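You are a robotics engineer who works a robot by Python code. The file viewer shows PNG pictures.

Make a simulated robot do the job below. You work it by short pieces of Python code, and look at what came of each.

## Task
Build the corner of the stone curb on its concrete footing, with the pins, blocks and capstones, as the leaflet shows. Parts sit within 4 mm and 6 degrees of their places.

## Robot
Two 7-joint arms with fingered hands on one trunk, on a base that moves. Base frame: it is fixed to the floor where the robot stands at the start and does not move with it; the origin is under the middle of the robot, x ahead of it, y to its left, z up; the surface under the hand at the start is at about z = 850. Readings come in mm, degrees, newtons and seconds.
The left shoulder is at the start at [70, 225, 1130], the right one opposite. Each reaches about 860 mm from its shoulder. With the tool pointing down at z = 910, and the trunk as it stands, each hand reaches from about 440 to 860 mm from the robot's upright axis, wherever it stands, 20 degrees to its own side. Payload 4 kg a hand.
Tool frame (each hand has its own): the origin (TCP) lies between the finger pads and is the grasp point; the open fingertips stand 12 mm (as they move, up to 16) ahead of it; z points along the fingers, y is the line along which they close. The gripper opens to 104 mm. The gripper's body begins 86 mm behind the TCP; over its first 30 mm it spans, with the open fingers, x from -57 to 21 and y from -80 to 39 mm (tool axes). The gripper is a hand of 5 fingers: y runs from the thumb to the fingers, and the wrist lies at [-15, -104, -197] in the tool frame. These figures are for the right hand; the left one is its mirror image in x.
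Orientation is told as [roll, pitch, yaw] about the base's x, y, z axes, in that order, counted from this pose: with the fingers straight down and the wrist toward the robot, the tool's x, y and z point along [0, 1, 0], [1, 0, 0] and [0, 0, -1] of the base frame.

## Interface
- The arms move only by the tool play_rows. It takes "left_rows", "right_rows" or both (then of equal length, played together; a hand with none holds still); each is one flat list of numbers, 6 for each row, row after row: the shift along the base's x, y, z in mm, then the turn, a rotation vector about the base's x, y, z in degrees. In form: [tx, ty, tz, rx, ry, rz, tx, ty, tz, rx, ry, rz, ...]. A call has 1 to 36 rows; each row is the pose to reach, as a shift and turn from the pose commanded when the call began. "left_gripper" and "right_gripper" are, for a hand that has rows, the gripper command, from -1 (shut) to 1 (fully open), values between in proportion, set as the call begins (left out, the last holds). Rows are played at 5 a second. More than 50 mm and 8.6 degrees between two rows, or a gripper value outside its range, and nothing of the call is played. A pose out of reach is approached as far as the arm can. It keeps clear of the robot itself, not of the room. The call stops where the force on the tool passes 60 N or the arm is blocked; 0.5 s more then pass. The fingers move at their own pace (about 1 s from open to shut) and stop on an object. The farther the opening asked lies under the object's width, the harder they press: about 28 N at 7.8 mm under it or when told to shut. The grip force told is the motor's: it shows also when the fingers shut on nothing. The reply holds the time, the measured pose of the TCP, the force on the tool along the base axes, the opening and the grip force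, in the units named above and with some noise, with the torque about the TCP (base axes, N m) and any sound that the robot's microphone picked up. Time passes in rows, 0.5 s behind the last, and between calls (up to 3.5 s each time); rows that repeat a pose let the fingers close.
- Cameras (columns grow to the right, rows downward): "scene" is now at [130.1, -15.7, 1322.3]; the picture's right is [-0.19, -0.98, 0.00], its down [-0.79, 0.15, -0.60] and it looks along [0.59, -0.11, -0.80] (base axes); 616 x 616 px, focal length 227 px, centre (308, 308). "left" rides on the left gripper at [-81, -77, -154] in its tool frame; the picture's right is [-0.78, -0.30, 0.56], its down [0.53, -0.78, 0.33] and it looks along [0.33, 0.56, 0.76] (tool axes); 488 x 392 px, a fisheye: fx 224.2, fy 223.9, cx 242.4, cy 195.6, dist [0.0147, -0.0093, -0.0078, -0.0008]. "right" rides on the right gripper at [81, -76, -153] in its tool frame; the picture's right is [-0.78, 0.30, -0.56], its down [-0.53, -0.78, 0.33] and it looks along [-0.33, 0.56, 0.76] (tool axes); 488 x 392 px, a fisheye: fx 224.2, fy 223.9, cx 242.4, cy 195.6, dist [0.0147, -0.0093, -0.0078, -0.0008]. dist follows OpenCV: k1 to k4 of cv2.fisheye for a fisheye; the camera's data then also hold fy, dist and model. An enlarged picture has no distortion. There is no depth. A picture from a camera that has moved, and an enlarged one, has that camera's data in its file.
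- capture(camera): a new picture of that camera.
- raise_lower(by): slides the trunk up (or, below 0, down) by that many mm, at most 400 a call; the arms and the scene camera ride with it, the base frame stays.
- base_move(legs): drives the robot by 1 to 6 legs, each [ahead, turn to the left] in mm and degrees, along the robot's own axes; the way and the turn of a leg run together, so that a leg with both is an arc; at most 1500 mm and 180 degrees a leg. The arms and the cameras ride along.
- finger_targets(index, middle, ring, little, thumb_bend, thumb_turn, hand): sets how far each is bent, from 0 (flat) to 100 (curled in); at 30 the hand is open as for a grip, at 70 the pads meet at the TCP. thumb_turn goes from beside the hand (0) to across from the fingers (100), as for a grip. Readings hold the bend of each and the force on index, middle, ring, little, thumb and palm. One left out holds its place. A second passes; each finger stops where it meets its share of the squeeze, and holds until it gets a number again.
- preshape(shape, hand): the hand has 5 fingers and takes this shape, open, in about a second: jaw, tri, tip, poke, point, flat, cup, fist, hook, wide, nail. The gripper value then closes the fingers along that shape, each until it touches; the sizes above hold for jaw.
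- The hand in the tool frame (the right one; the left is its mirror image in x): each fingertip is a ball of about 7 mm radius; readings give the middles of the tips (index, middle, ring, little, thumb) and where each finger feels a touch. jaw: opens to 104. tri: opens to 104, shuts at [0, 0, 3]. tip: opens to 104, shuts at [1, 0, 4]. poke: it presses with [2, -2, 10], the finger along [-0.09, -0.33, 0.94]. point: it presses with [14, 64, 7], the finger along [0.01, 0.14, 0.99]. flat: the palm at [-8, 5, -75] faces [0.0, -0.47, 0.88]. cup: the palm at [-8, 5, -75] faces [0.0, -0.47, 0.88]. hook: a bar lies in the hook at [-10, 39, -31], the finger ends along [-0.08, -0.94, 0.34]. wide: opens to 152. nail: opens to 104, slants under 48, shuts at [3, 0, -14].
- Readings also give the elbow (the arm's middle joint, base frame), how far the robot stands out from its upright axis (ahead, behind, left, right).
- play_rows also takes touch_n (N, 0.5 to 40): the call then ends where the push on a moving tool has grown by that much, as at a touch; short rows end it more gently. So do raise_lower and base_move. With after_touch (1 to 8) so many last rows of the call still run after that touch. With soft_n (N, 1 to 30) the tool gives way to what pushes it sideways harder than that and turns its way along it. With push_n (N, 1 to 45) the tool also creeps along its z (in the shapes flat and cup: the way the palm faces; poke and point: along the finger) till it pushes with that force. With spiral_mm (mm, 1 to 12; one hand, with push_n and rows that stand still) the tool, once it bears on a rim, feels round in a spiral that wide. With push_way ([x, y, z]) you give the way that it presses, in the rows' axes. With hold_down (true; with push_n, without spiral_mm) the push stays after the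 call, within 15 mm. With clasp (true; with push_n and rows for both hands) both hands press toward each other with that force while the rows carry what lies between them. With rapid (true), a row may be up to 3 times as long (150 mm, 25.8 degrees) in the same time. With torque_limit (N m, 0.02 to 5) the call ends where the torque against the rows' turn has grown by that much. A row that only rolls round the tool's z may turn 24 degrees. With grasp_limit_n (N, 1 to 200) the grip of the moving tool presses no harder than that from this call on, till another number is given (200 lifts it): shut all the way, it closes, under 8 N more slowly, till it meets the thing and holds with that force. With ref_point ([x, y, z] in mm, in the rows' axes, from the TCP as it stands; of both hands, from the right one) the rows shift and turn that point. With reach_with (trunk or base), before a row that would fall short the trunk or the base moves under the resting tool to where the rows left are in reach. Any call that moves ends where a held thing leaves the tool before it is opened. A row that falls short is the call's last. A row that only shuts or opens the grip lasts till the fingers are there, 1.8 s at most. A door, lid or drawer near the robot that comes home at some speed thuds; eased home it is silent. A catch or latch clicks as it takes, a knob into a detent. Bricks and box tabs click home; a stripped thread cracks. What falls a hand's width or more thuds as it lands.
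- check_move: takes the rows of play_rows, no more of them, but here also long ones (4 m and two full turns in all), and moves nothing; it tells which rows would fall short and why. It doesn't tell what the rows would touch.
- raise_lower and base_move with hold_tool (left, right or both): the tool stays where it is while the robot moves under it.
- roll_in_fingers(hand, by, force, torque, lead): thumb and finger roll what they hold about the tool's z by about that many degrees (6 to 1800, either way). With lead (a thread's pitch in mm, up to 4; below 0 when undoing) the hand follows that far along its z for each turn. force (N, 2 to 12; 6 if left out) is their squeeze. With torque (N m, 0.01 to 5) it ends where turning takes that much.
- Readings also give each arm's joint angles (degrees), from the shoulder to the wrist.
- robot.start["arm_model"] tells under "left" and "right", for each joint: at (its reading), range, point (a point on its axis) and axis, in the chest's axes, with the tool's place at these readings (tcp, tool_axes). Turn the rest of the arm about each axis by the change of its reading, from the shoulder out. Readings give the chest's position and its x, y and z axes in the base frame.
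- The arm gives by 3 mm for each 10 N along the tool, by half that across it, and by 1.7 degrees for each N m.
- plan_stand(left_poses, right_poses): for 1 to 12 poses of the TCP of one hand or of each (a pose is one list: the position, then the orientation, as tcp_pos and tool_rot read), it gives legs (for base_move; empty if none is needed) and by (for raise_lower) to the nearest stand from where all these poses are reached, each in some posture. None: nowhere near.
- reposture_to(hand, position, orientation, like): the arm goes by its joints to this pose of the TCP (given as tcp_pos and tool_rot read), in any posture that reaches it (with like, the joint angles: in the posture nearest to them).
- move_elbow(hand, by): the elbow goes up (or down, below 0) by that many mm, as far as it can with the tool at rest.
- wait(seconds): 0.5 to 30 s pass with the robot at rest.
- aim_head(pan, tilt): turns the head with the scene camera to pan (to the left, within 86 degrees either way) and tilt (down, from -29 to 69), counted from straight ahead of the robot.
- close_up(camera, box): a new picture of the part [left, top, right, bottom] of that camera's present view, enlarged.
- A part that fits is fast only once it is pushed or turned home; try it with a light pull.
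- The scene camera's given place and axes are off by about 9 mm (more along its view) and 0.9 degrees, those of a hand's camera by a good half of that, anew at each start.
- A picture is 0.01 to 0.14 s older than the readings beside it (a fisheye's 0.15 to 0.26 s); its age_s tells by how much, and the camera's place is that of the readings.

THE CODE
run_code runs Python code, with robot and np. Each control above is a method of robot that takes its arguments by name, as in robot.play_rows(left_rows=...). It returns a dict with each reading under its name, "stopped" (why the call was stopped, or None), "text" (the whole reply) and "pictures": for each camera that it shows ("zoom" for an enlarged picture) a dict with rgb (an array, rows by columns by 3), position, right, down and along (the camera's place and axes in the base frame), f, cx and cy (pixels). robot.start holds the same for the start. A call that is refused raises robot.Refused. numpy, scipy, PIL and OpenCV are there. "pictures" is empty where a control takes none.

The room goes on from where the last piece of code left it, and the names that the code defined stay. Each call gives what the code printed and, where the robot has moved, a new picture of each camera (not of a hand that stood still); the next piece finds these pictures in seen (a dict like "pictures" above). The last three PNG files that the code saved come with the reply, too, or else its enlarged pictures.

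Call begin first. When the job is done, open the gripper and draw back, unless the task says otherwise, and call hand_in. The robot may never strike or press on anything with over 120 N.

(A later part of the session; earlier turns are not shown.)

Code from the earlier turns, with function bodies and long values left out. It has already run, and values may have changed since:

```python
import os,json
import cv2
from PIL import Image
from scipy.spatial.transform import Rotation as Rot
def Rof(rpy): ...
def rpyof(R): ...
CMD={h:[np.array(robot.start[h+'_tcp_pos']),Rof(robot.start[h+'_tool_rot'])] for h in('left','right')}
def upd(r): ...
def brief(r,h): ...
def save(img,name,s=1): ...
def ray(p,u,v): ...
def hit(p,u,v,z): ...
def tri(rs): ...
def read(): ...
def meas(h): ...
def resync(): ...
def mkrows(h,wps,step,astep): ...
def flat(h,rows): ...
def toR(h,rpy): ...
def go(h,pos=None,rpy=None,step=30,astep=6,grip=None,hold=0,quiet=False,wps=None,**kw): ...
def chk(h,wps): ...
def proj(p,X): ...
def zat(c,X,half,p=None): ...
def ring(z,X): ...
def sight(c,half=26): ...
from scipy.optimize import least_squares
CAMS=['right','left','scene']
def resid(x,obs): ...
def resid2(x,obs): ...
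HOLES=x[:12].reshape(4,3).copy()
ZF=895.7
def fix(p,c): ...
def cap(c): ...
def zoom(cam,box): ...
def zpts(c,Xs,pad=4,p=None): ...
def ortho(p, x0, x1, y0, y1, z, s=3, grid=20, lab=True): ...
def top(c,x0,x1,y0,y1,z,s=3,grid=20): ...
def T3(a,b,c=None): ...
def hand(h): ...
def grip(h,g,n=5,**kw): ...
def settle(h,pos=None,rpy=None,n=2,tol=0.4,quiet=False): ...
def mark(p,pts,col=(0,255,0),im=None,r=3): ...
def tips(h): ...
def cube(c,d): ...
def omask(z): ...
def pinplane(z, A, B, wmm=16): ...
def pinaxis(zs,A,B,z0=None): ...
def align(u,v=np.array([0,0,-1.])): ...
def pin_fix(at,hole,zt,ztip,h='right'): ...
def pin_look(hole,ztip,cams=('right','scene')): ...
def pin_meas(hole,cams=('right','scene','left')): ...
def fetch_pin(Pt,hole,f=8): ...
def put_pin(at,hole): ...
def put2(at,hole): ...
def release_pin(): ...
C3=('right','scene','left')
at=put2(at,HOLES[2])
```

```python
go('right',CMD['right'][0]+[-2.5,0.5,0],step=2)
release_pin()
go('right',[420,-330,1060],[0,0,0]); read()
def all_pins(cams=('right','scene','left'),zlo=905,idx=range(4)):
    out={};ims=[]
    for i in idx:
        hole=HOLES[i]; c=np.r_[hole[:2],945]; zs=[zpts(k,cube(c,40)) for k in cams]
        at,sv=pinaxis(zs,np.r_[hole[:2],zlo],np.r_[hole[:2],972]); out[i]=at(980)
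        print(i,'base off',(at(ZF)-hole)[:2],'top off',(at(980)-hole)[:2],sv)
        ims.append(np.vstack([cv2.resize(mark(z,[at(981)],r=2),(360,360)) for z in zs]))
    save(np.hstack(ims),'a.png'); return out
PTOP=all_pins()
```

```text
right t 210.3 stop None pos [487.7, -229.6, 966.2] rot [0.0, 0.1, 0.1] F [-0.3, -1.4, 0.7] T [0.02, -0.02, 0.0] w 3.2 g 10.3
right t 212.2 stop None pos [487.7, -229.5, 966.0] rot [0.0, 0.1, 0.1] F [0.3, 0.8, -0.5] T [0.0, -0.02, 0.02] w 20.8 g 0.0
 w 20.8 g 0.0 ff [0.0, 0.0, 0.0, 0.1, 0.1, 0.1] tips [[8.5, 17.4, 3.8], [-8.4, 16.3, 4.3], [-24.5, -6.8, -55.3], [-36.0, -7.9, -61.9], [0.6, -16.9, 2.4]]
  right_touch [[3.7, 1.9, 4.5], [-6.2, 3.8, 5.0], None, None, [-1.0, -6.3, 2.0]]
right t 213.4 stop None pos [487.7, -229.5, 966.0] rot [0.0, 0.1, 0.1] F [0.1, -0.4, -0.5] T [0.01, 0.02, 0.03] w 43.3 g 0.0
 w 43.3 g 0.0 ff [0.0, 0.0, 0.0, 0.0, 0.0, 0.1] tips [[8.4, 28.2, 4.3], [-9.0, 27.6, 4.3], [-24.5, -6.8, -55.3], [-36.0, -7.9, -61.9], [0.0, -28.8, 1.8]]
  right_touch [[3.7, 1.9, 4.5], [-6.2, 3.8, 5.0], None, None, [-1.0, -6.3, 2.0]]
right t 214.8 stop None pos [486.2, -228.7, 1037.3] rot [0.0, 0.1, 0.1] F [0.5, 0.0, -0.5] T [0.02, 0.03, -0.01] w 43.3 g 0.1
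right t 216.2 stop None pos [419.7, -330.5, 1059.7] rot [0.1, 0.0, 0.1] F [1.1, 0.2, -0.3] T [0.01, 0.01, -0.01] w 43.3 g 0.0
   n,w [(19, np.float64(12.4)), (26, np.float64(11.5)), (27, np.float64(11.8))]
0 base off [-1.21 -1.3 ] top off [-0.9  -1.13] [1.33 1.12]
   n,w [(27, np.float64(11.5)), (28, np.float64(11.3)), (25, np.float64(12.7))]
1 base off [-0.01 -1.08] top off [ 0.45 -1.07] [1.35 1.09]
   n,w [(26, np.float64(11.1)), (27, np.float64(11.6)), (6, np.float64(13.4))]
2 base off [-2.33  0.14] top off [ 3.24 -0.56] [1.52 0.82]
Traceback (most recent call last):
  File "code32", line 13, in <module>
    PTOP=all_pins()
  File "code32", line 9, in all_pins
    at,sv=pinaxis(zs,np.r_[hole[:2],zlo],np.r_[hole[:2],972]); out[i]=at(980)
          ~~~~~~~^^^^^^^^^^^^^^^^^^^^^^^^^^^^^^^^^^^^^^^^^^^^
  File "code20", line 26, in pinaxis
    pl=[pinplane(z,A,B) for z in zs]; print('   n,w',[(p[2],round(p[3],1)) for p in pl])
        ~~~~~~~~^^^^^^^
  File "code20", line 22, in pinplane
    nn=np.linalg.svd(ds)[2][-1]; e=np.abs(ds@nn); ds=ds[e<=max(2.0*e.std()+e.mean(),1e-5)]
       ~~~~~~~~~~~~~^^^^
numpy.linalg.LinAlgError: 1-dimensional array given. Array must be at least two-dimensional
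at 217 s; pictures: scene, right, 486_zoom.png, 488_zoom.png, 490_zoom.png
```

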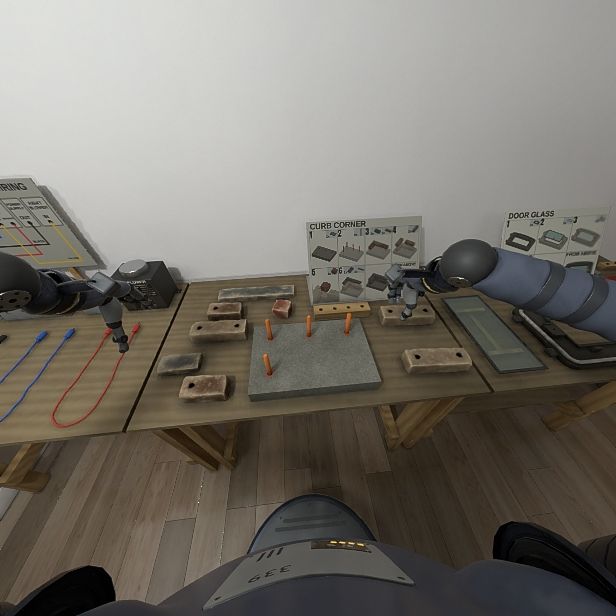

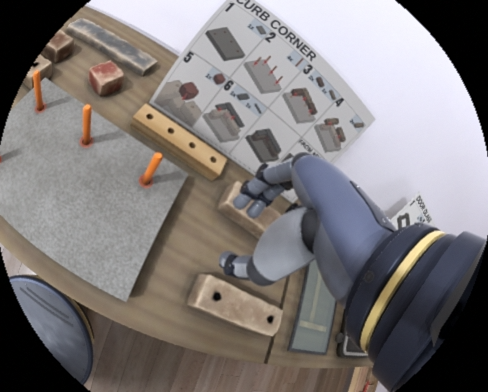

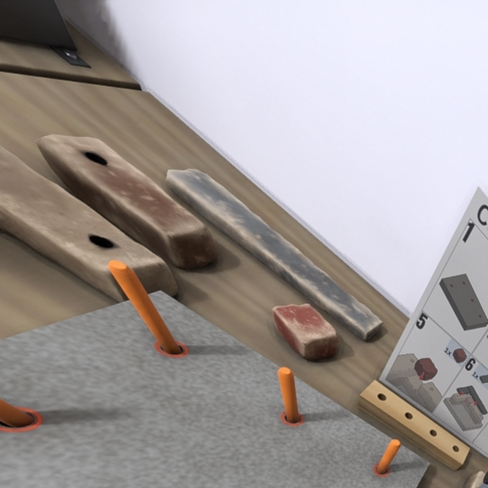

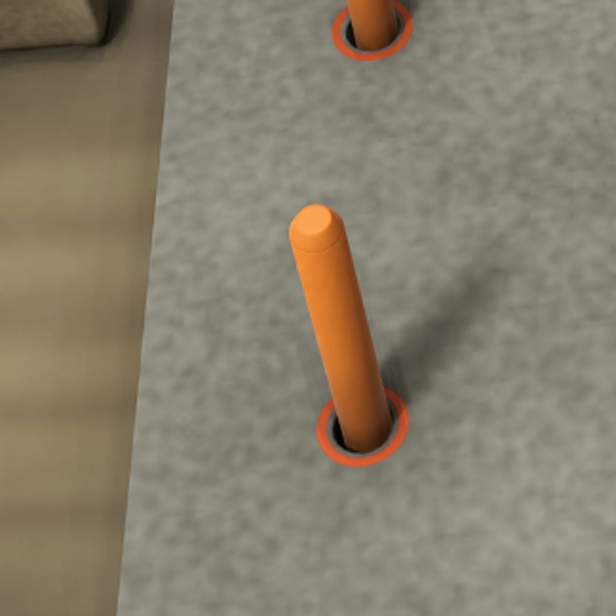

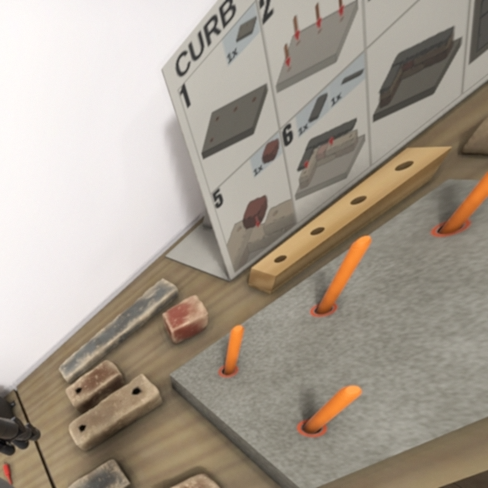

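```python
def dark(z,X,rmm=14,thr=None):
    # centre of a dark round hole near X, on the plane z=X[2]
    s=8; im=ortho(z,X[0]-rmm,X[0]+rmm,X[1]-rmm,X[1]+rmm,X[2],s,0); g=im.astype(float).mean(2)
    t=thr or (np.percentile(g,5)*0.62+np.percentile(g,75)*0.38)
    n,lab,st,ce=cv2.connectedComponentsWithStats((g<t).astype(np.uint8))
    k=1+np.argmax(st[1:,4]); u,v=ce[k]
    return np.array([X[0]+rmm-v/s,X[1]+rmm-u/s,X[2]]),2*np.sqrt(st[k,4]/np.pi)/s
def hole3(X,cams,half=22):
    X=np.array(X,float); rs=[]
    for c in cams:
        z=zpts(c,cube(X,half)); Y,d=dark(z,X); o=z['position']; rs.append((o,(Y-o)/np.linalg.norm(Y-o))); print('    ',c,Y,round(d,1))
    if len(rs)>1:
        Y,e=tri(rs); print('  hole',Y,np.array(e))
    return Y
go('right',[400,-470,1080],[0,0,0]); upd(robot.preshape(shape='jaw',hand='right')); read()
BH={}
for k,X,cams in [('R1a',[380,-412,896],('right','scene')),('R1b',[376,-532,896],('scene',)),('R2a',[567,-394,896],('right','scene')),('R2b',[561,-514,896],('scene',)),('La',[543,245,896],('left','scene')),('Lb',[543,125,896],('left','scene')),('Sn',[341,212,896],('left','scene')),('Sf',[632,212,896],('left','scene'))]:
    print(k); BH[k]=hole3(X,cams)
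a,_=top('scene',300,620,-600,-340,896,3); save(a,'a.png')
chk('right',[([378,-472,880],[0,0,-2]),([378,-472,1030],[0,0,-2]),([482,-49,1030],[0,0,1.7]),([482,-49,920],[0,0,1.7]),([420,9,1030],[0,0,91.7]),([420,9,965],[0,0,91.7]),([390,8,920],[0,0,91.7]),([340,182,880],[0,0,0])])
chk('left',[([340,182,880],[0,0,0]),([390,8,1030],[0,0,91.7]),([390,8,920],[0,0,91.7]),([380,-170,930],[0,0,-90]),([631,182,880],[0,0,0]),([700,90,865],[0,0,0]),([483,-109,995],[0,0,0])])
```

```text
right t 218.1 stop None pos [400.1, -470.5, 1080.2] rot [0.1, 0.0, 0.1] F [0.1, 0.3, -0.2] T [0.02, 0.0, 0.0] w 43.3 g 0.0
R1a
     right [ 380.52 -414.85  896.  ] 14.3
     scene [ 379.02 -414.46  896.  ] 14.7
  hole [ 380.52 -415.28  894.16] [0.45 0.45]
R1b
     scene [ 375.77 -534.79  896.  ] 15.2
R2a
     right [ 566.88 -397.11  896.  ] 14.3
     scene [ 565.24 -396.81  896.  ] 14.8
  hole [ 566.84 -397.31  895.1 ] [0.58 0.58]
R2b
     scene [ 559.08 -517.01  896.  ] 15.2
La
     left [541.84 244.53 896.  ] 14.5
     scene [542.37 244.6  896.  ] 14.6
  hole [541.7  244.35 896.51] [0.19 0.19]
Lb
     left [541.75 124.44 896.  ] 14.3
     scene [542.21 124.29 896.  ] 14.5
  hole [542.   124.34 895.96] [0.2 0.2]
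Sn
     left [340.23 211.77 896.  ] 14.5
     scene [340.07 211.47 896.  ] 14.5
  hole [340.31 211.78 895.48] [0.05 0.05]
Sf
     left [630.15 211.67 896.  ] 14.6
     scene [631.51 211.56 896.  ] 14.6
  hole [630.85 211.56 895.95] [0.51 0.51]
right hand would fall short: row 8 (row 8: the arm would meet the robot's body; short by 21.0 mm and 10.0 degrees; no clear posture reaches the last pose from here; it does with the tool turned by [11.0, 11.0, 0.0] degrees about the base axes; with reach_with the robot looks for a place from which the rows are in reach)
right fingertips at the last pose, as now bent (base frame): [[396.0, 188.0, 876.0], [398.0, 171.0, 875.0], [399.0, 154.0, 879.0], [396.0, 139.0, 898.0], [280.0, 182.0, 877.0]]
left hand would fall short: row 6 (row 6: the arm is stretched; short by 15.0 mm and 0.0 degrees; another posture of the arm reaches the last pose; with reach_with the robot looks for a place from which the rows are in reach)
left fingertips at the last pose, as now bent (base frame): [[539.0, -116.0, 992.0], [540.0, -99.0, 991.0], [541.0, -82.0, 995.0], [538.0, -67.0, 1014.0], [422.0, -110.0, 992.0]]
at 220 s; pictures: scene, right, a.png
```

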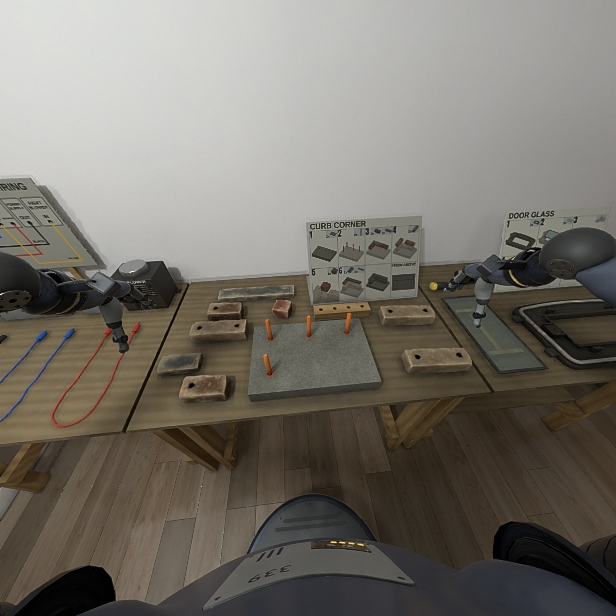

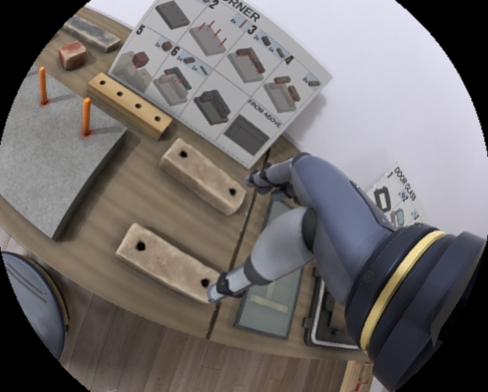

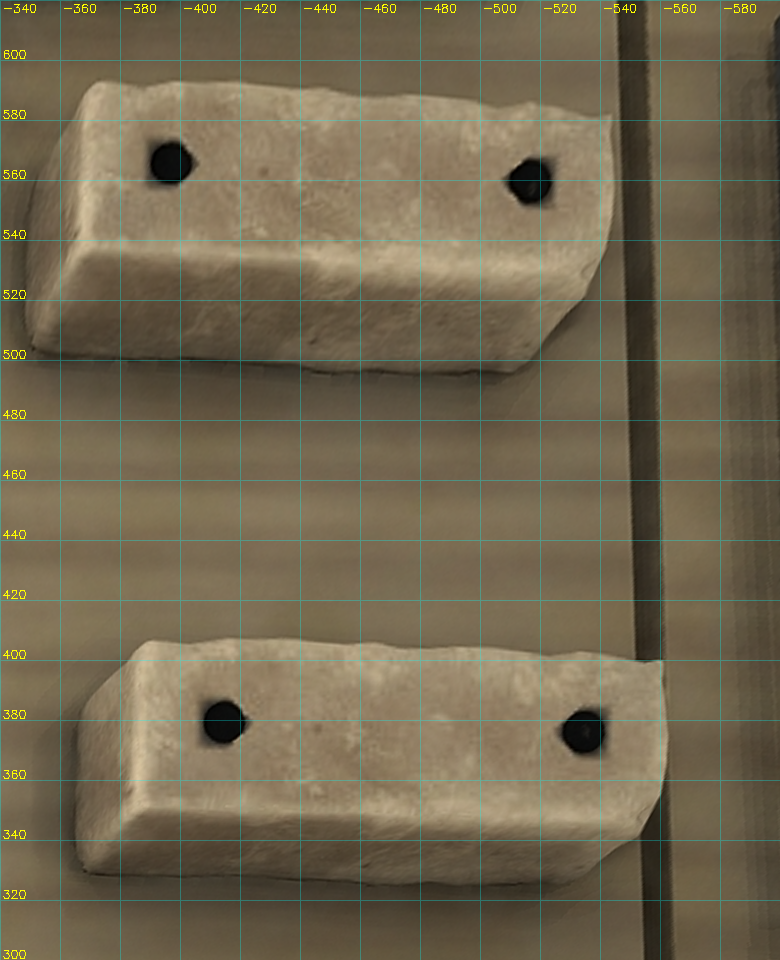

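```python
go('right',[378.6,-470,950],[0,0,-1.5],grip=0.75); settle('right',n=1)
r=go('right',[378.6,-470,874],step=10,touch_n=6)
grip('right',-1,n=8,grasp_limit_n=200)
z1=zpts('right',cube([378,-470,885],70)); z2=zpts('scene',cube([378,-470,885],80))
save(np.hstack([cv2.resize(z['rgb'],(616,616)) for z in (z1,z2)]),'a.png')
```

```text
right t 221.2 stop None pos [378.2, -470.6, 948.0] rot [-0.1, 0.4, -1.4] F [-0.2, -0.2, -0.3] T [-0.05, -0.01, 0.04] w 92.7 g 0.0
right t 222.6 stop None pos [378.7, -469.8, 950.8] rot [0.3, -0.3, -1.4] F [0.6, 0.1, -0.1] T [0.04, -0.04, -0.05] w 92.7 g 0.0
right t 226.1 stop None pos [378.1, -468.0, 873.5] rot [0.3, -0.3, -1.4] F [-0.1, -0.5, 1.0] T [-0.02, 0.01, -0.01] w 92.7 g 0.1
right t 229.3 stop None pos [375.4, -468.4, 874.1] rot [0.3, -0.1, -1.2] F [-2.8, 0.1, 0.5] T [-0.03, 0.08, 0.1] w 57.7 g 28.1
 w 57.7 g 28.1 ff [4.7, 13.2, 2.1, 0.1, 23.6, 0.1] tips [[6.4, 38.4, 7.1], [-10.5, 35.9, 4.4], [-28.2, 37.1, 0.3], [-41.6, 40.8, -12.4], [0.8, -31.1, 2.2]]
  right_touch [[8.1, 32.5, -19.8], [-10.5, 32.5, 4.6], [-26.8, 31.2, -0.1], None, [0.5, -25.5, 3.2]]
at 229 s; pictures: scene, right, a.png
```

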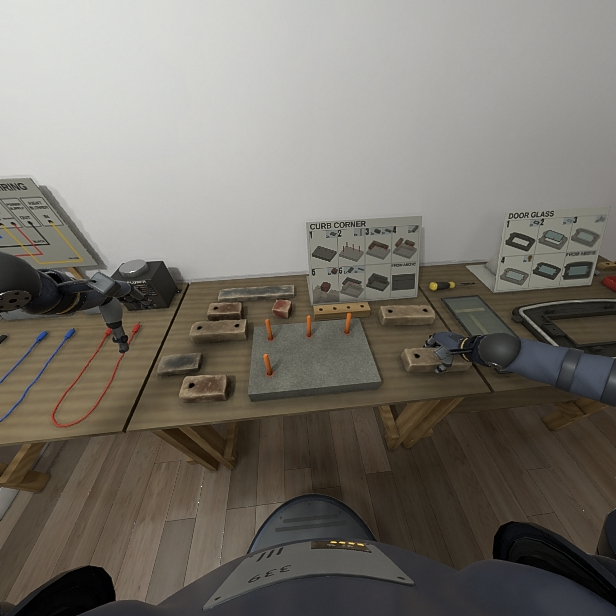

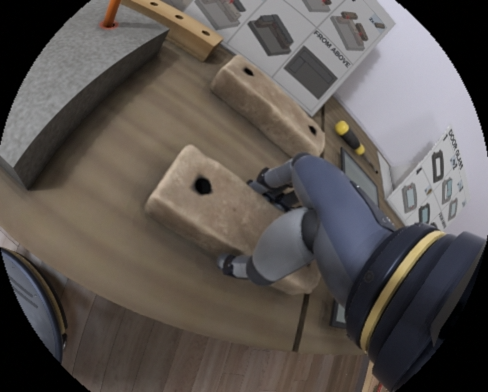

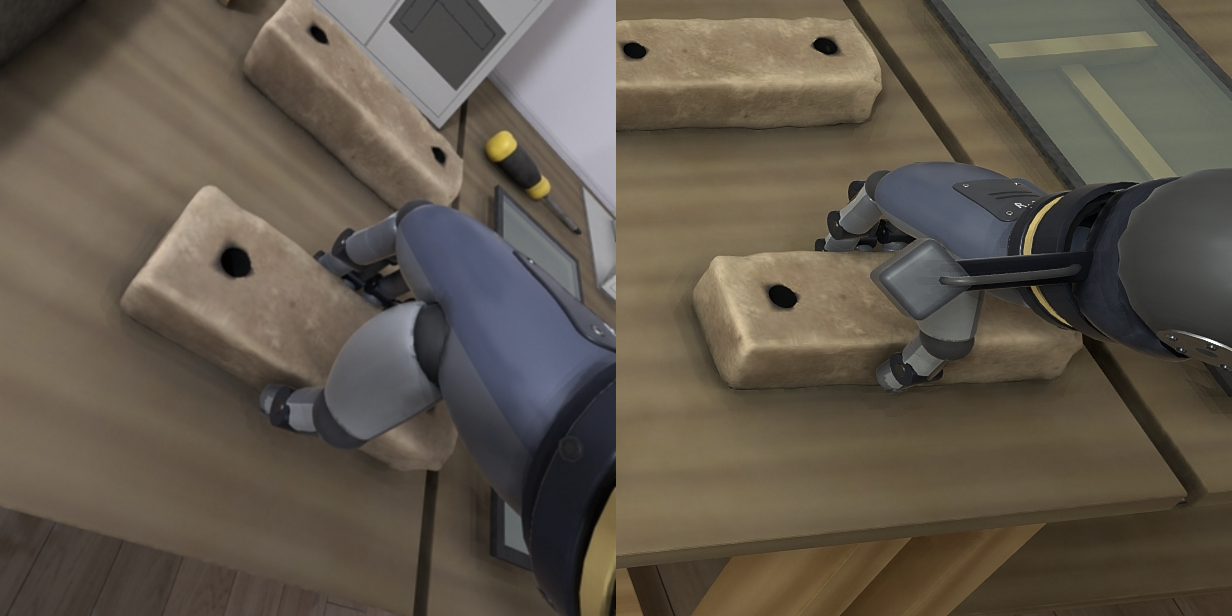

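```python
G0=meas('right')
go('right',CMD['right'][0]+[0,0,25],step=4); hand('right'); brief(read(),'right'); hand('right')
z1=zpts('right',cube([378,-470,905],70)); z2=zpts('scene',cube([378,-470,905],80))
save(np.hstack([cv2.resize(z['rgb'],(616,616)) for z in (z1,z2)]),'a.png')
```

```text
right t 231.6 stop None pos [377.8, -469.4, 900.1] rot [0.5, -0.1, -1.4] F [-0.2, 0.6, -10.1] T [0.08, 0.03, -0.02] w 56.5 g 28.0
 w 56.5 g 28.0 ff [5.4, 13.9, 3.4, 0.1, 22.7, 0.0] tips [[5.0, 39.1, 6.6], [-11.0, 36.8, 3.5], [-27.3, 37.7, -0.1], [-41.6, 40.8, -12.4], [1.2, -30.2, 2.8]]
  right_touch [[6.6, 33.5, -20.2], [-11.3, 32.8, 4.8], [-26.8, 31.3, 1.0], None, [1.3, -24.6, 3.0]]
right t 232.1 stop None pos [377.9, -469.3, 900.1] rot [0.5, -0.1, -1.4] F [0.3, 0.2, -9.9] T [0.07, 0.01, 0.01] w 56.7 g 27.6
 w 56.7 g 27.6 ff [5.2, 14.3, 3.3, 0.1, 23.1, 0.1] tips [[5.0, 39.1, 6.6], [-11.0, 36.8, 3.5], [-27.3, 37.7, -0.1], [-41.6, 40.8, -12.4], [0.0, -30.1, 2.5]]
  right_touch [[6.7, 33.2, -20.6], [-11.0, 31.9, 3.0], [-27.6, 31.1, 0.3], None, [0.2, -24.3, 3.1]]
at 232 s; pictures: scene, right, a.png
```

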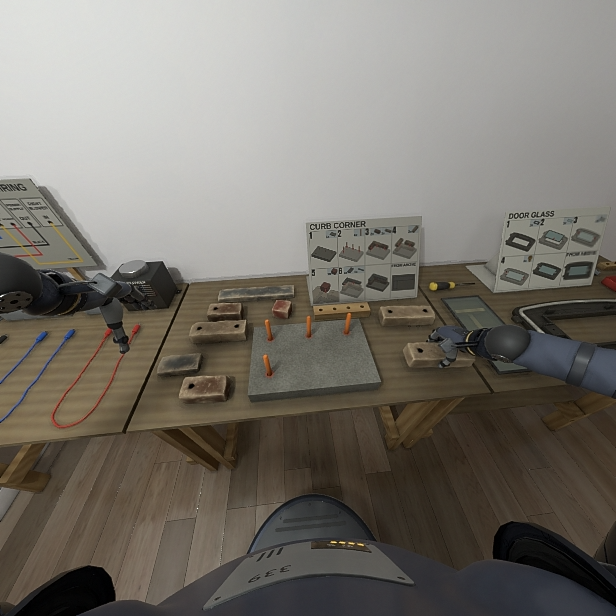

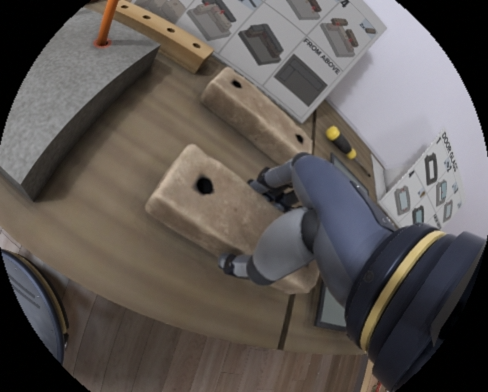

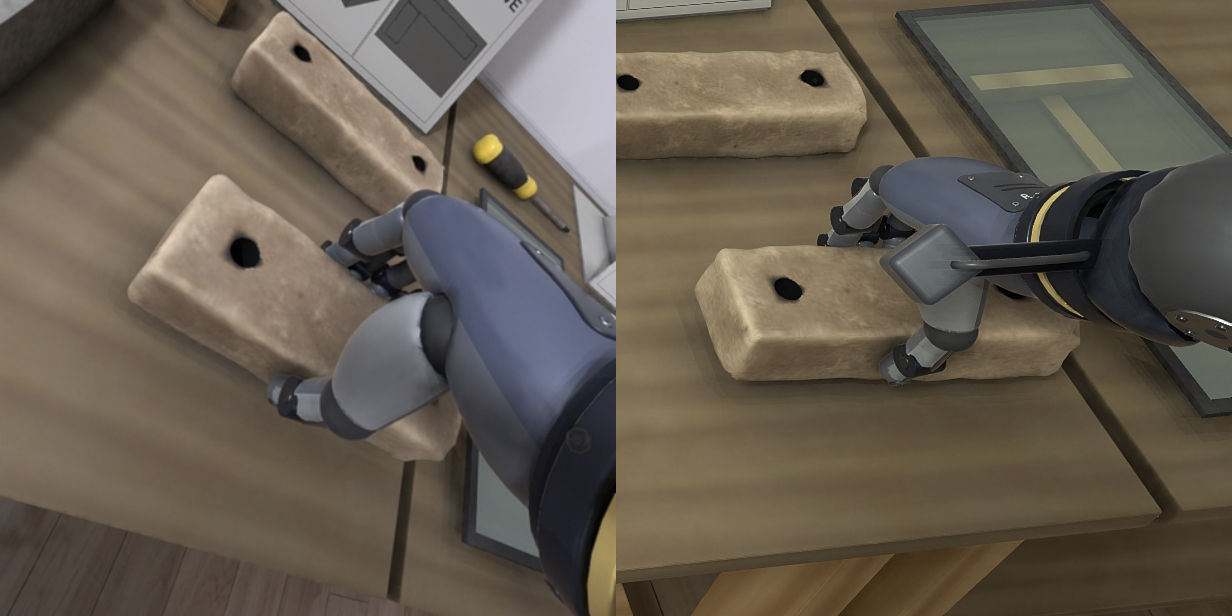

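```python
YAW=1.66
def Rz(a): return Rot.from_euler('z',a,degrees=True).as_matrix()
# block frame: x across, y along, z up; origin at the middle of the top face
def attach(h,c,yaw,G=None):
    p,R=G or meas(h); return (R.T@(np.array(c,float)-p),R.T@Rz(yaw))
def bpose(h,A):
    p,R=meas(h); return p+R@A[0],R@A[1]
def hand_for(A,c,Rb):
    R=Rb@A[1].T; return np.array(c,float)-R@A[0],R
def boxdraw(z,c,Rb,L,W=58,Hh=45,holes=(),im=None,col=(0,255,0)):
    im=np.ascontiguousarray(z['rgb']).copy() if im is None else im
    V=np.array([[a*W/2,b*L/2,-k*Hh] for a in(-1,1) for b in(-1,1) for k in(0,1)])
    uv=proj(z,c+V@Rb.T)
    for i in range(8):
        for j in range(i):
            if bin(i^j).count('1')==1: cv2.line(im,tuple(np.round(uv[i]*16).astype(int)),tuple(np.round(uv[j]*16).astype(int)),col,1,cv2.LINE_AA,4)
    t=np.linspace(0,2*np.pi,24)
    for hy in holes:
        pts=proj(z,c+np.c_[7.2*np.cos(t),hy+7.2*np.sin(t),0*t]@Rb.T); cv2.polylines(im,[np.round(pts*16).astype(np.int32)],True,col,1,cv2.LINE_AA,4)
    return im
def bviews(c,Rb,L,cams=('right','scene','left'),holes=(),Hh=45,down=25,W=58):
    V=np.array([[a*36,b*(L/2+5),k] for a in(-1,1) for b in(-1,1) for k in(5,-Hh-down)])
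    zs={k:zpts(k,c+V@Rb.T) for k in cams}
    for n,k in zip('abc',cams):
        z=zs[k]; s=900/z['rgb'].shape[0]; zz=dict(z); zz['rgb']=cv2.resize(z['rgb'],None,fx=s,fy=s,interpolation=cv2.INTER_CUBIC); zz['f']=z['f']*s; zz['cx']=(z['cx']+.5)*s-.5; zz['cy']=(z['cy']+.5)*s-.5
        zs[k]=zz; save(boxdraw(zz,c,Rb,L,W,Hh,holes),n+'.png')
    return zs
A=attach('right',[378.6,-475,895.7],-1.55,G0)
cT=(HOLES[0]+HOLES[1])/2
go('right',[385,-465,1032],step=20)
P,Q=hand_for(A,[cT[0],cT[1],1046],Rz(YAW)); go('right',P+[0,0,8],Q,step=20); go('right',P,Q,step=5)
go('left',[400,200,1090],[0,0,0]); read(); hand('right')
c,Rb=bpose('right',A); print(c); zs=bviews(c,Rb,177,holes=(-60,60))
```

```text
right t 234.0 stop None pos [383.2, -463.8, 1033.2] rot [0.2, 0.0, -1.5] F [0.2, -0.8, -10.0] T [0.1, 0.03, -0.01] w 56.7 g 27.8
right t 239.5 stop None pos [478.0, -42.8, 1031.5] rot [0.8, -0.4, 1.9] F [1.1, 0.2, -10.9] T [0.07, 0.04, -0.02] w 56.6 g 28.4
right t 240.4 stop None pos [477.2, -40.9, 1023.8] rot [0.8, -0.4, 1.9] F [-0.3, 0.0, -9.0] T [0.08, 0.08, 0.0] w 56.6 g 27.2
left t 242.0 stop None pos [397.4, 198.4, 1087.5] rot [0.2, 0.0, 0.2] F [0.4, -0.5, -0.2] T [-0.01, 0.0, 0.0] w 103.6 g 0.0
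 w 56.6 g 28.1 ff [5.3, 14.2, 2.8, 0.0, 22.4, 0.1] tips [[6.1, 39.0, 6.8], [-9.6, 37.0, 4.4], [-27.5, 36.8, 1.5], [-41.6, 40.8, -12.4], [-0.4, -30.5, 3.0]]
  right_touch [[7.7, 33.3, -19.3], [-10.4, 32.5, 4.4], [-27.8, 32.8, 0.3], None, [0.6, -25.4, 2.8]]
[ 481.55  -47.81 1045.26]
at 243 s; pictures: scene, right, left, a.png, b.png, c.png
```

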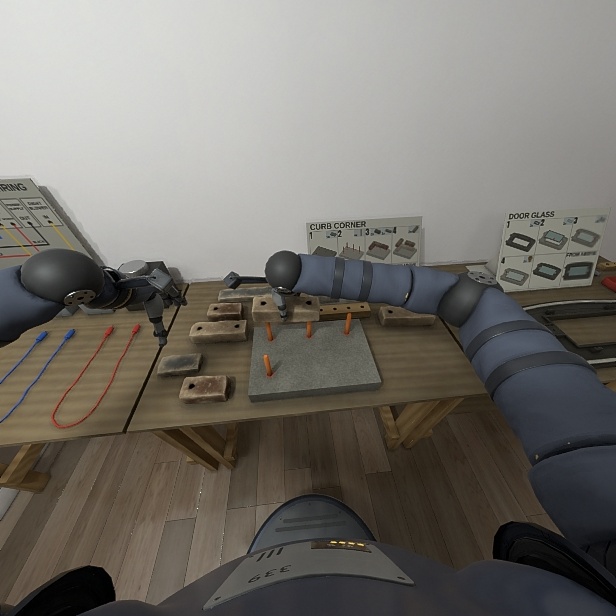

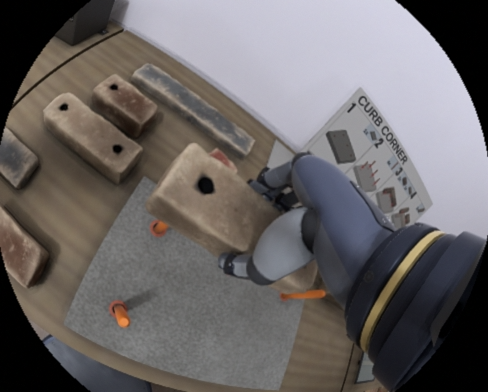

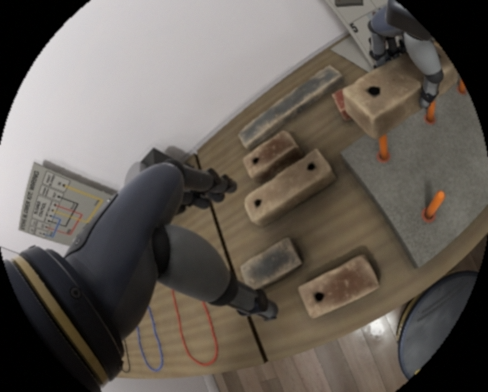

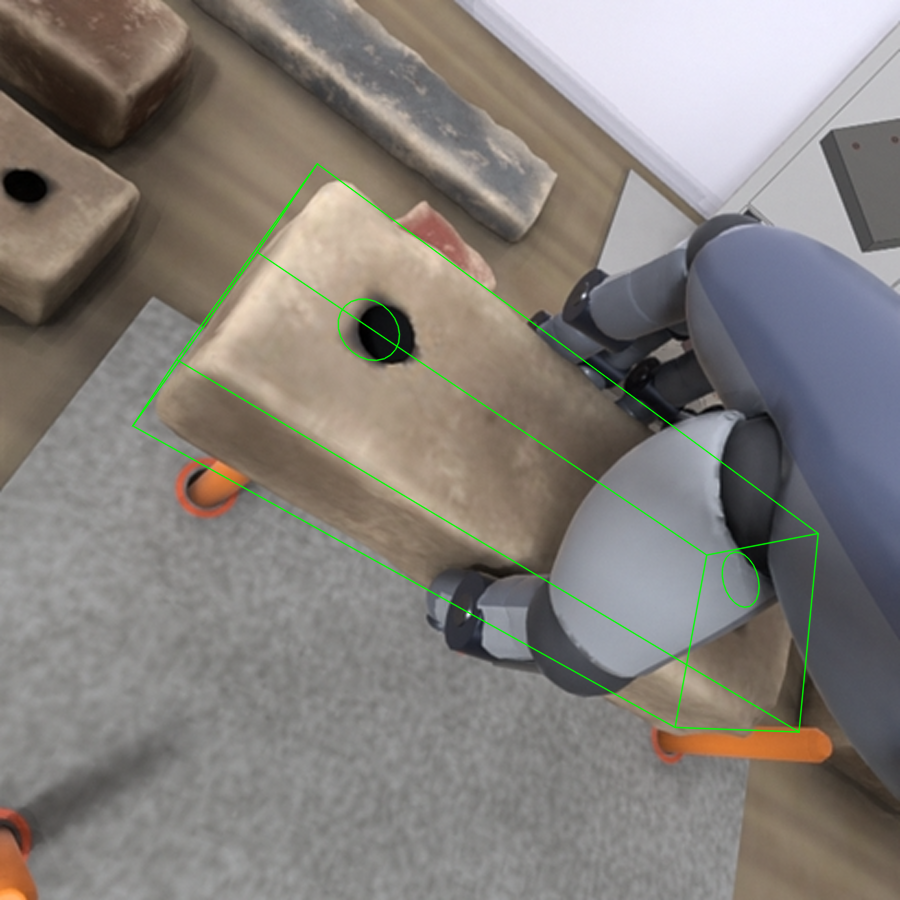

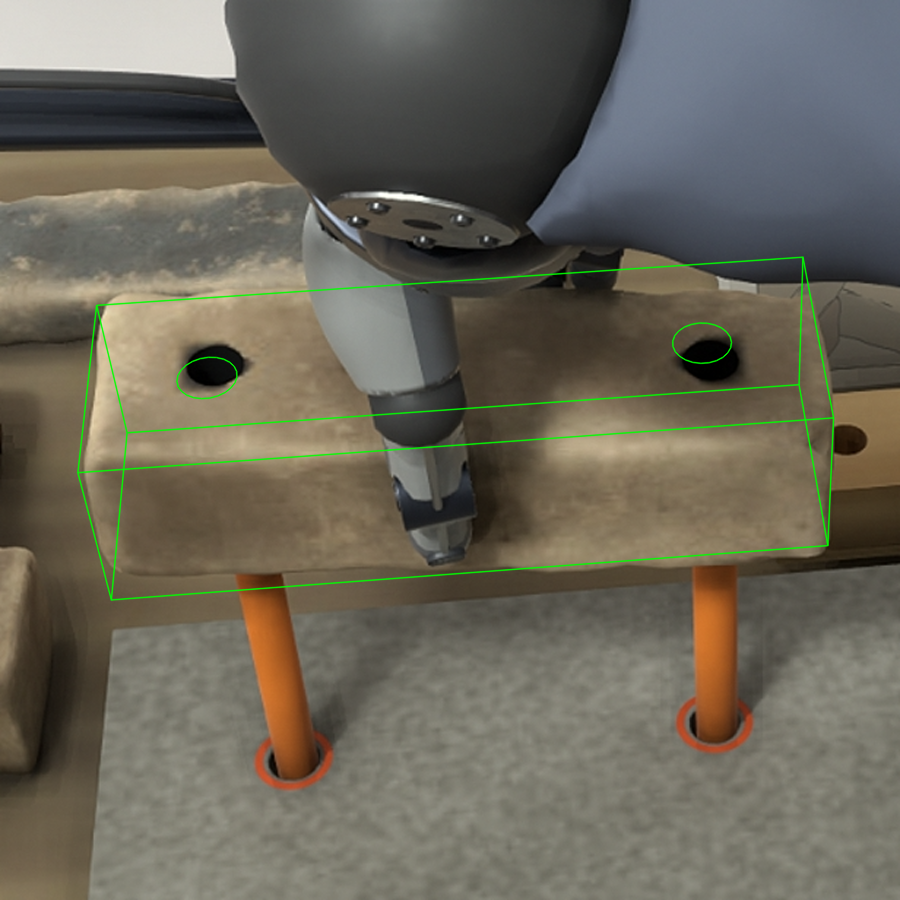

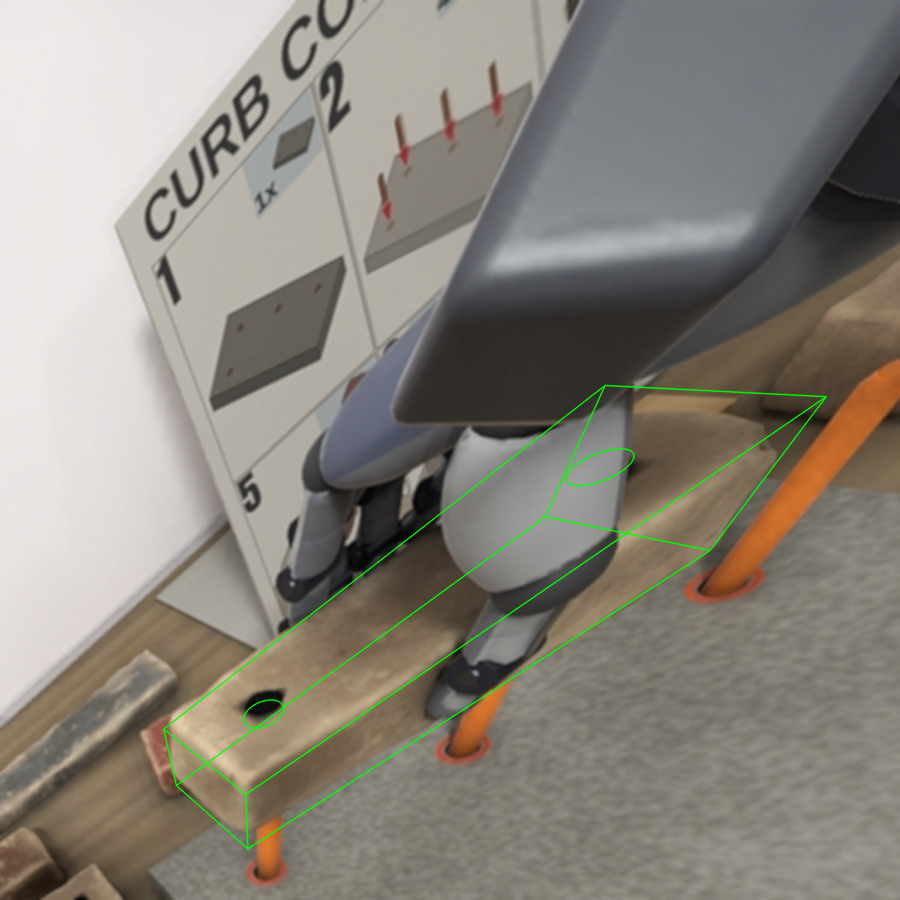

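```python
def patch(z,X,u,v,half,s=3):
    k=np.arange(-half*s,half*s+1)/s; a,b=np.meshgrid(k,k)
    pts=X+a.reshape(-1,1)*u+b.reshape(-1,1)*v; uv=proj(z,pts).reshape(*a.shape,2).astype(np.float32)
    Hh,W=z['rgb'].shape[:2]
    if uv.min()<0 or uv[...,0].max()>W-1 or uv[...,1].max()>Hh-1: return None
    return cv2.remap(np.ascontiguousarray(z['rgb']),uv[...,0],uv[...,1],cv2.INTER_LINEAR).astype(np.float32)
def bp(im):
    g=np.log(im.mean(2)+8); return cv2.GaussianBlur(g,(0,0),1.2)-cv2.GaussianBlur(g,(0,0),7)
def stone(im): return ((im[...,0]>im[...,2]*1.12)&(im[...,0]<im[...,2]*2.3))|(im.max(2)<28)
def faces(L,W=57,Hh=45,st=7):
    F=[];ex,ey,ez=np.eye(3)
    for y in np.arange(-L/2+14,L/2-13,st):
        for x_ in(-14,-7,0,7,14): F.append((np.array([x_,y,0.]),ex,ey,ez))
        for sg in(-1,1):
            for zz in(-13,-22,-31): F.append((np.array([sg*W/2,y,zz]),ey,ez,sg*ex))
    for sg in(-1,1):
        for x_ in(-14,-7,0,7,14):
            for zz in(-13,-22,-31): F.append((np.array([x_,sg*L/2,zz]),ex,ez,sg*ey))
    return F
def track(refs,lives,c,Rb,L,search=7,thr=0.72,iters=3,ph=8,Hh=45,verbose=True,extra=()):
    F=faces(L,Hh=Hh); s=3
    RP=[]
    for (z,c0,R0_) in refs:
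        for i,(X,u,v,n) in enumerate(F):
            Xw=c0+R0_@X; d=z['position']-Xw; d/=np.linalg.norm(d)
            if d@(R0_@n)<0.3: continue
            p=patch(z,Xw,R0_@u,R0_@v,ph+2,s)
            if p is None or stone(p).mean()<0.96: continue
            RP.append((i,bp(p)[2*s:-2*s,2*s:-2*s],R0_.T@d))
    for it in range(iters):
        M=[]
        for z in lives:
            for i,(X,u,v,n) in enumerate(F):
                Xw=c+Rb@X; d=z['position']-Xw; d/=np.linalg.norm(d)
                if d@(Rb@n)<0.3: continue
                cand=[(t,dd@(Rb.T@d)) for j,t,dd in RP if j==i]
                if not cand: continue
                t=max(cand,key=lambda a:a[1])[0]
                p=patch(z,Xw,Rb@u,Rb@v,ph+search,s)
                if p is None or stone(p[search*s:-search*s,search*s:-search*s]).mean()<0.9: continue
                m=cv2.matchTemplate(bp(p),t,cv2.TM_CCOEFF_NORMED); _,mx,_,(a,b)=cv2.minMaxLoc(m)
                if mx<thr or a in(0,m.shape[1]-1) or b in(0,m.shape[0]-1): continue
                da=(m[b,a-1]-m[b,a+1])/(2*(m[b,a-1]-2*mx+m[b,a+1])); db=(m[b-1,a]-m[b+1,a])/(2*(m[b-1,a]-2*mx+m[b+1,a]))
                Y=Xw+Rb@u*((a+da)/s-search)+Rb@v*((b+db)/s-search); dd=Y-z['position']; M.append((X,z['position'],dd/np.linalg.norm(dd),z['cam']))
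        M+=list(extra)
        Xs=np.array([m[0] for m in M]); Os=np.array([m[1] for m in M]); Ds=np.array([m[2] for m in M])
        def f(q): return np.r_[np.cross(c+q[:3]+Xs@(Rot.from_rotvec(np.radians(q[3:])).as_matrix()@Rb).T-Os,Ds).ravel(),q*0.03]
        so=least_squares(f,np.zeros(6),loss='cauchy',f_scale=0.6); q=so.x
        e=np.linalg.norm(f(q)[:-6].reshape(-1,3),axis=1)
        c=c+q[:3]; Rb=Rot.from_rotvec(np.radians(q[3:])).as_matrix()@Rb; search=max(3,search-3)
    if verbose: print('  track',{k:sum(m[3]==k for m in M) for k in CAMS},'med res %.2f'%np.median(e),'c',c,'rpy',Rot.from_matrix(Rb).as_euler('xyz',degrees=True))
    return c,Rb
print(sorted(os.listdir('pics'))[-25:])
cR2=np.array([563.0,-457,895.7]); RR2=Rz(-2.95)
zr=zpts('scene',[cR2+RR2@np.array([a*35,b*95,k]) for a in(-1,1) for b in(-1,1) for k in(0,-45)])
save(boxdraw(zr,cR2,RR2,177,holes=(-60,60)),'a.png',1.5)
```

```text
['544_zoom.png', '545_left.json', '545_left.png', '545_right.json', '545_right.png', '545_scene.json', '545_scene.png', '551_right.json', '551_right.png', '552_zoom.json', '552_zoom.png', '553_scene.json', '553_scene.png', '554_zoom.json', '554_zoom.png', '555_left.json', '555_left.png', '556_zoom.json', '556_zoom.png', '557_left.json', '557_left.png', '557_right.json', '557_right.png', '557_scene.json', '557_scene.png']
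at 243 s; pictures: a.png
```

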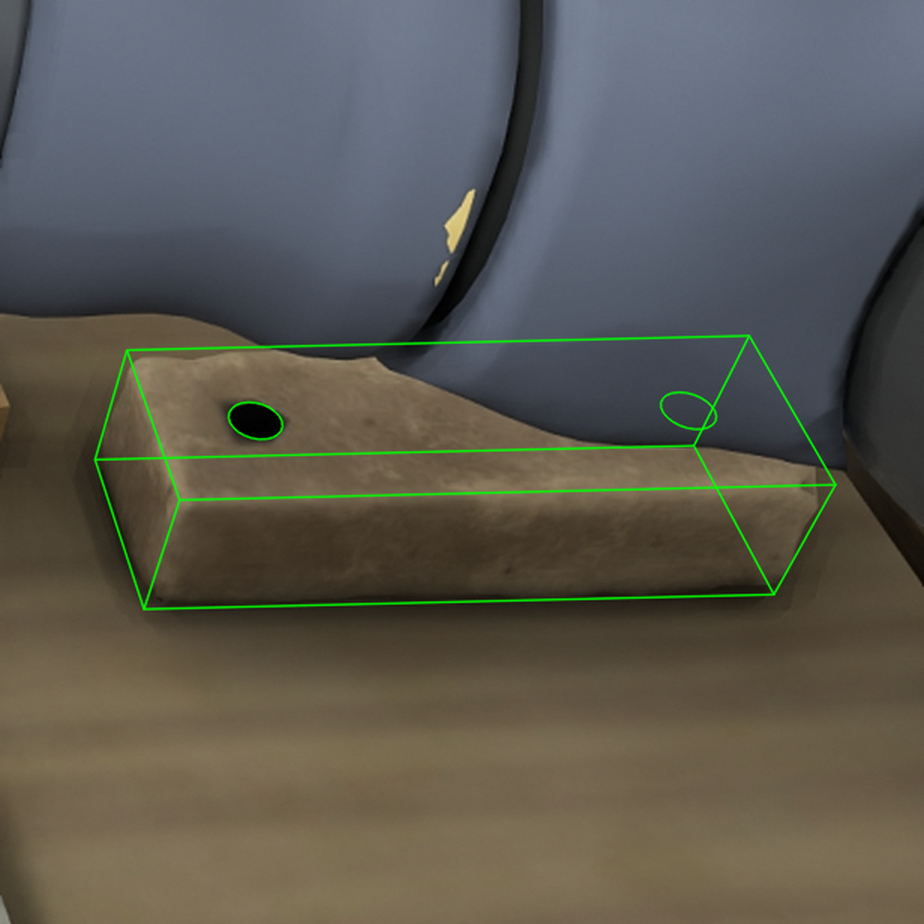

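```python
fs=sorted(f for f in os.listdir('pics') if f.endswith('zoom.json') and 505<=int(f[:3])<=545)
for f in fs:
    j=json.load(open('pics/'+f)); print(f,j if f==fs[0] else (j.get('position'),j.get('f')))
```

```text
506_zoom.json {'position': [40.4, -88.1, 1444.2], 'right': [-0.0857, -0.9963, 0.0], 'down': [-0.7044, 0.0606, -0.7072], 'along': [0.7046, -0.0606, -0.707], 'f': 3629.8, 'cx': -1548.0, 'cy': 276.0, 'age_s': 0.052}
508_zoom.json ([301.3, 177.3, 1253.8], 1820.5)
510_zoom.json ([40.4, -88.1, 1444.2], 3629.8)
512_zoom.json ([301.3, 177.3, 1253.8], 1697.3)
514_zoom.json ([40.4, -88.1, 1444.2], 3629.8)
516_zoom.json ([301.3, 177.3, 1253.8], 1497.9)
518_zoom.json ([40.4, -88.1, 1444.2], 3629.8)
520_zoom.json ([301.3, 177.3, 1253.8], 1820.5)
522_zoom.json ([40.4, -88.1, 1444.2], 3629.8)
524_zoom.json ([40.4, -88.1, 1444.2], 1012.7)
535_zoom.json ([302.8, -386.7, 1028.6], 315.5)
537_zoom.json ([39.7, -88.0, 1444.3], 1247.8)
542_zoom.json ([304.8, -387.5, 1052.4], 316.9)
544_zoom.json ([41.8, -89.2, 1445.9], 1204.7)
at 243 s; pictures: none, as the robot has not moved
```

```python
def load(n,c):
    j=json.load(open('pics/%s.json'%n)); j={k:(np.array(v) if isinstance(v,list) else v) for k,v in j.items()}; j['rgb']=np.array(Image.open('pics/%s.png'%n).convert('RGB')); return fix(j,c)
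z524=load('524_zoom','scene'); z535=load('535_zoom','right'); z537=load('537_zoom','scene')
a,_=dark(z524,np.array([379,-414.5,895.7])); b,_=dark(z524,np.array([376,-535,895.7])); print(a,b)
cR1=(a+b)/2; RR1=Rz(np.degrees(np.arctan2(-(a-b)[0],(a-b)[1])))
REFL=[(z524,cR1,RR1)]
# pose while gripped but still on the table
c1,R1=track(REFL,[z535,z537],cR1,RR1,177)
REFL+=[(z537,c1,R1),(z535,c1,R1)]
c,Rb=bpose('right',A)
zs=bviews(c,Rb,177,holes=(-60,60))
c2,R2=track(REFL,list(zs.values()),c,Rot.from_euler('x',3,degrees=True).as_matrix()@Rb,177)
c2b,R2b=track(REFL,[zs['right']],c2,R2,177); c2c,R2c=track(REFL,[zs['scene']],c2,R2,177)
for n,k in zip('abc',zs): save(boxdraw(zs[k],c2,R2,177,holes=(-60,60)),n+'.png')
```

```text
[ 379.53 -414.5   895.7 ] [ 376.21 -534.92  895.7 ]
  track {'right': 52, 'left': 0, 'scene': 100} med res 0.23 c [ 382.03 -477.63  891.42] rpy [-0.59 -0.39 -3.24]
  track {'right': 70, 'left': 96, 'scene': 103} med res 0.78 c [ 482.52  -49.99 1043.9 ] rpy [ 4.6  -0.01  0.33]
  track {'right': 76, 'left': 0, 'scene': 0} med res 0.15 c [ 484.42  -52.69 1037.83] rpy [ 2.74 -1.   -0.39]
  track {'right': 0, 'left': 0, 'scene': 103} med res 0.39 c [ 482.86  -49.53 1043.  ] rpy [ 2.69  0.05 -1.22]
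at 243 s; pictures: a.png, b.png, c.png
```

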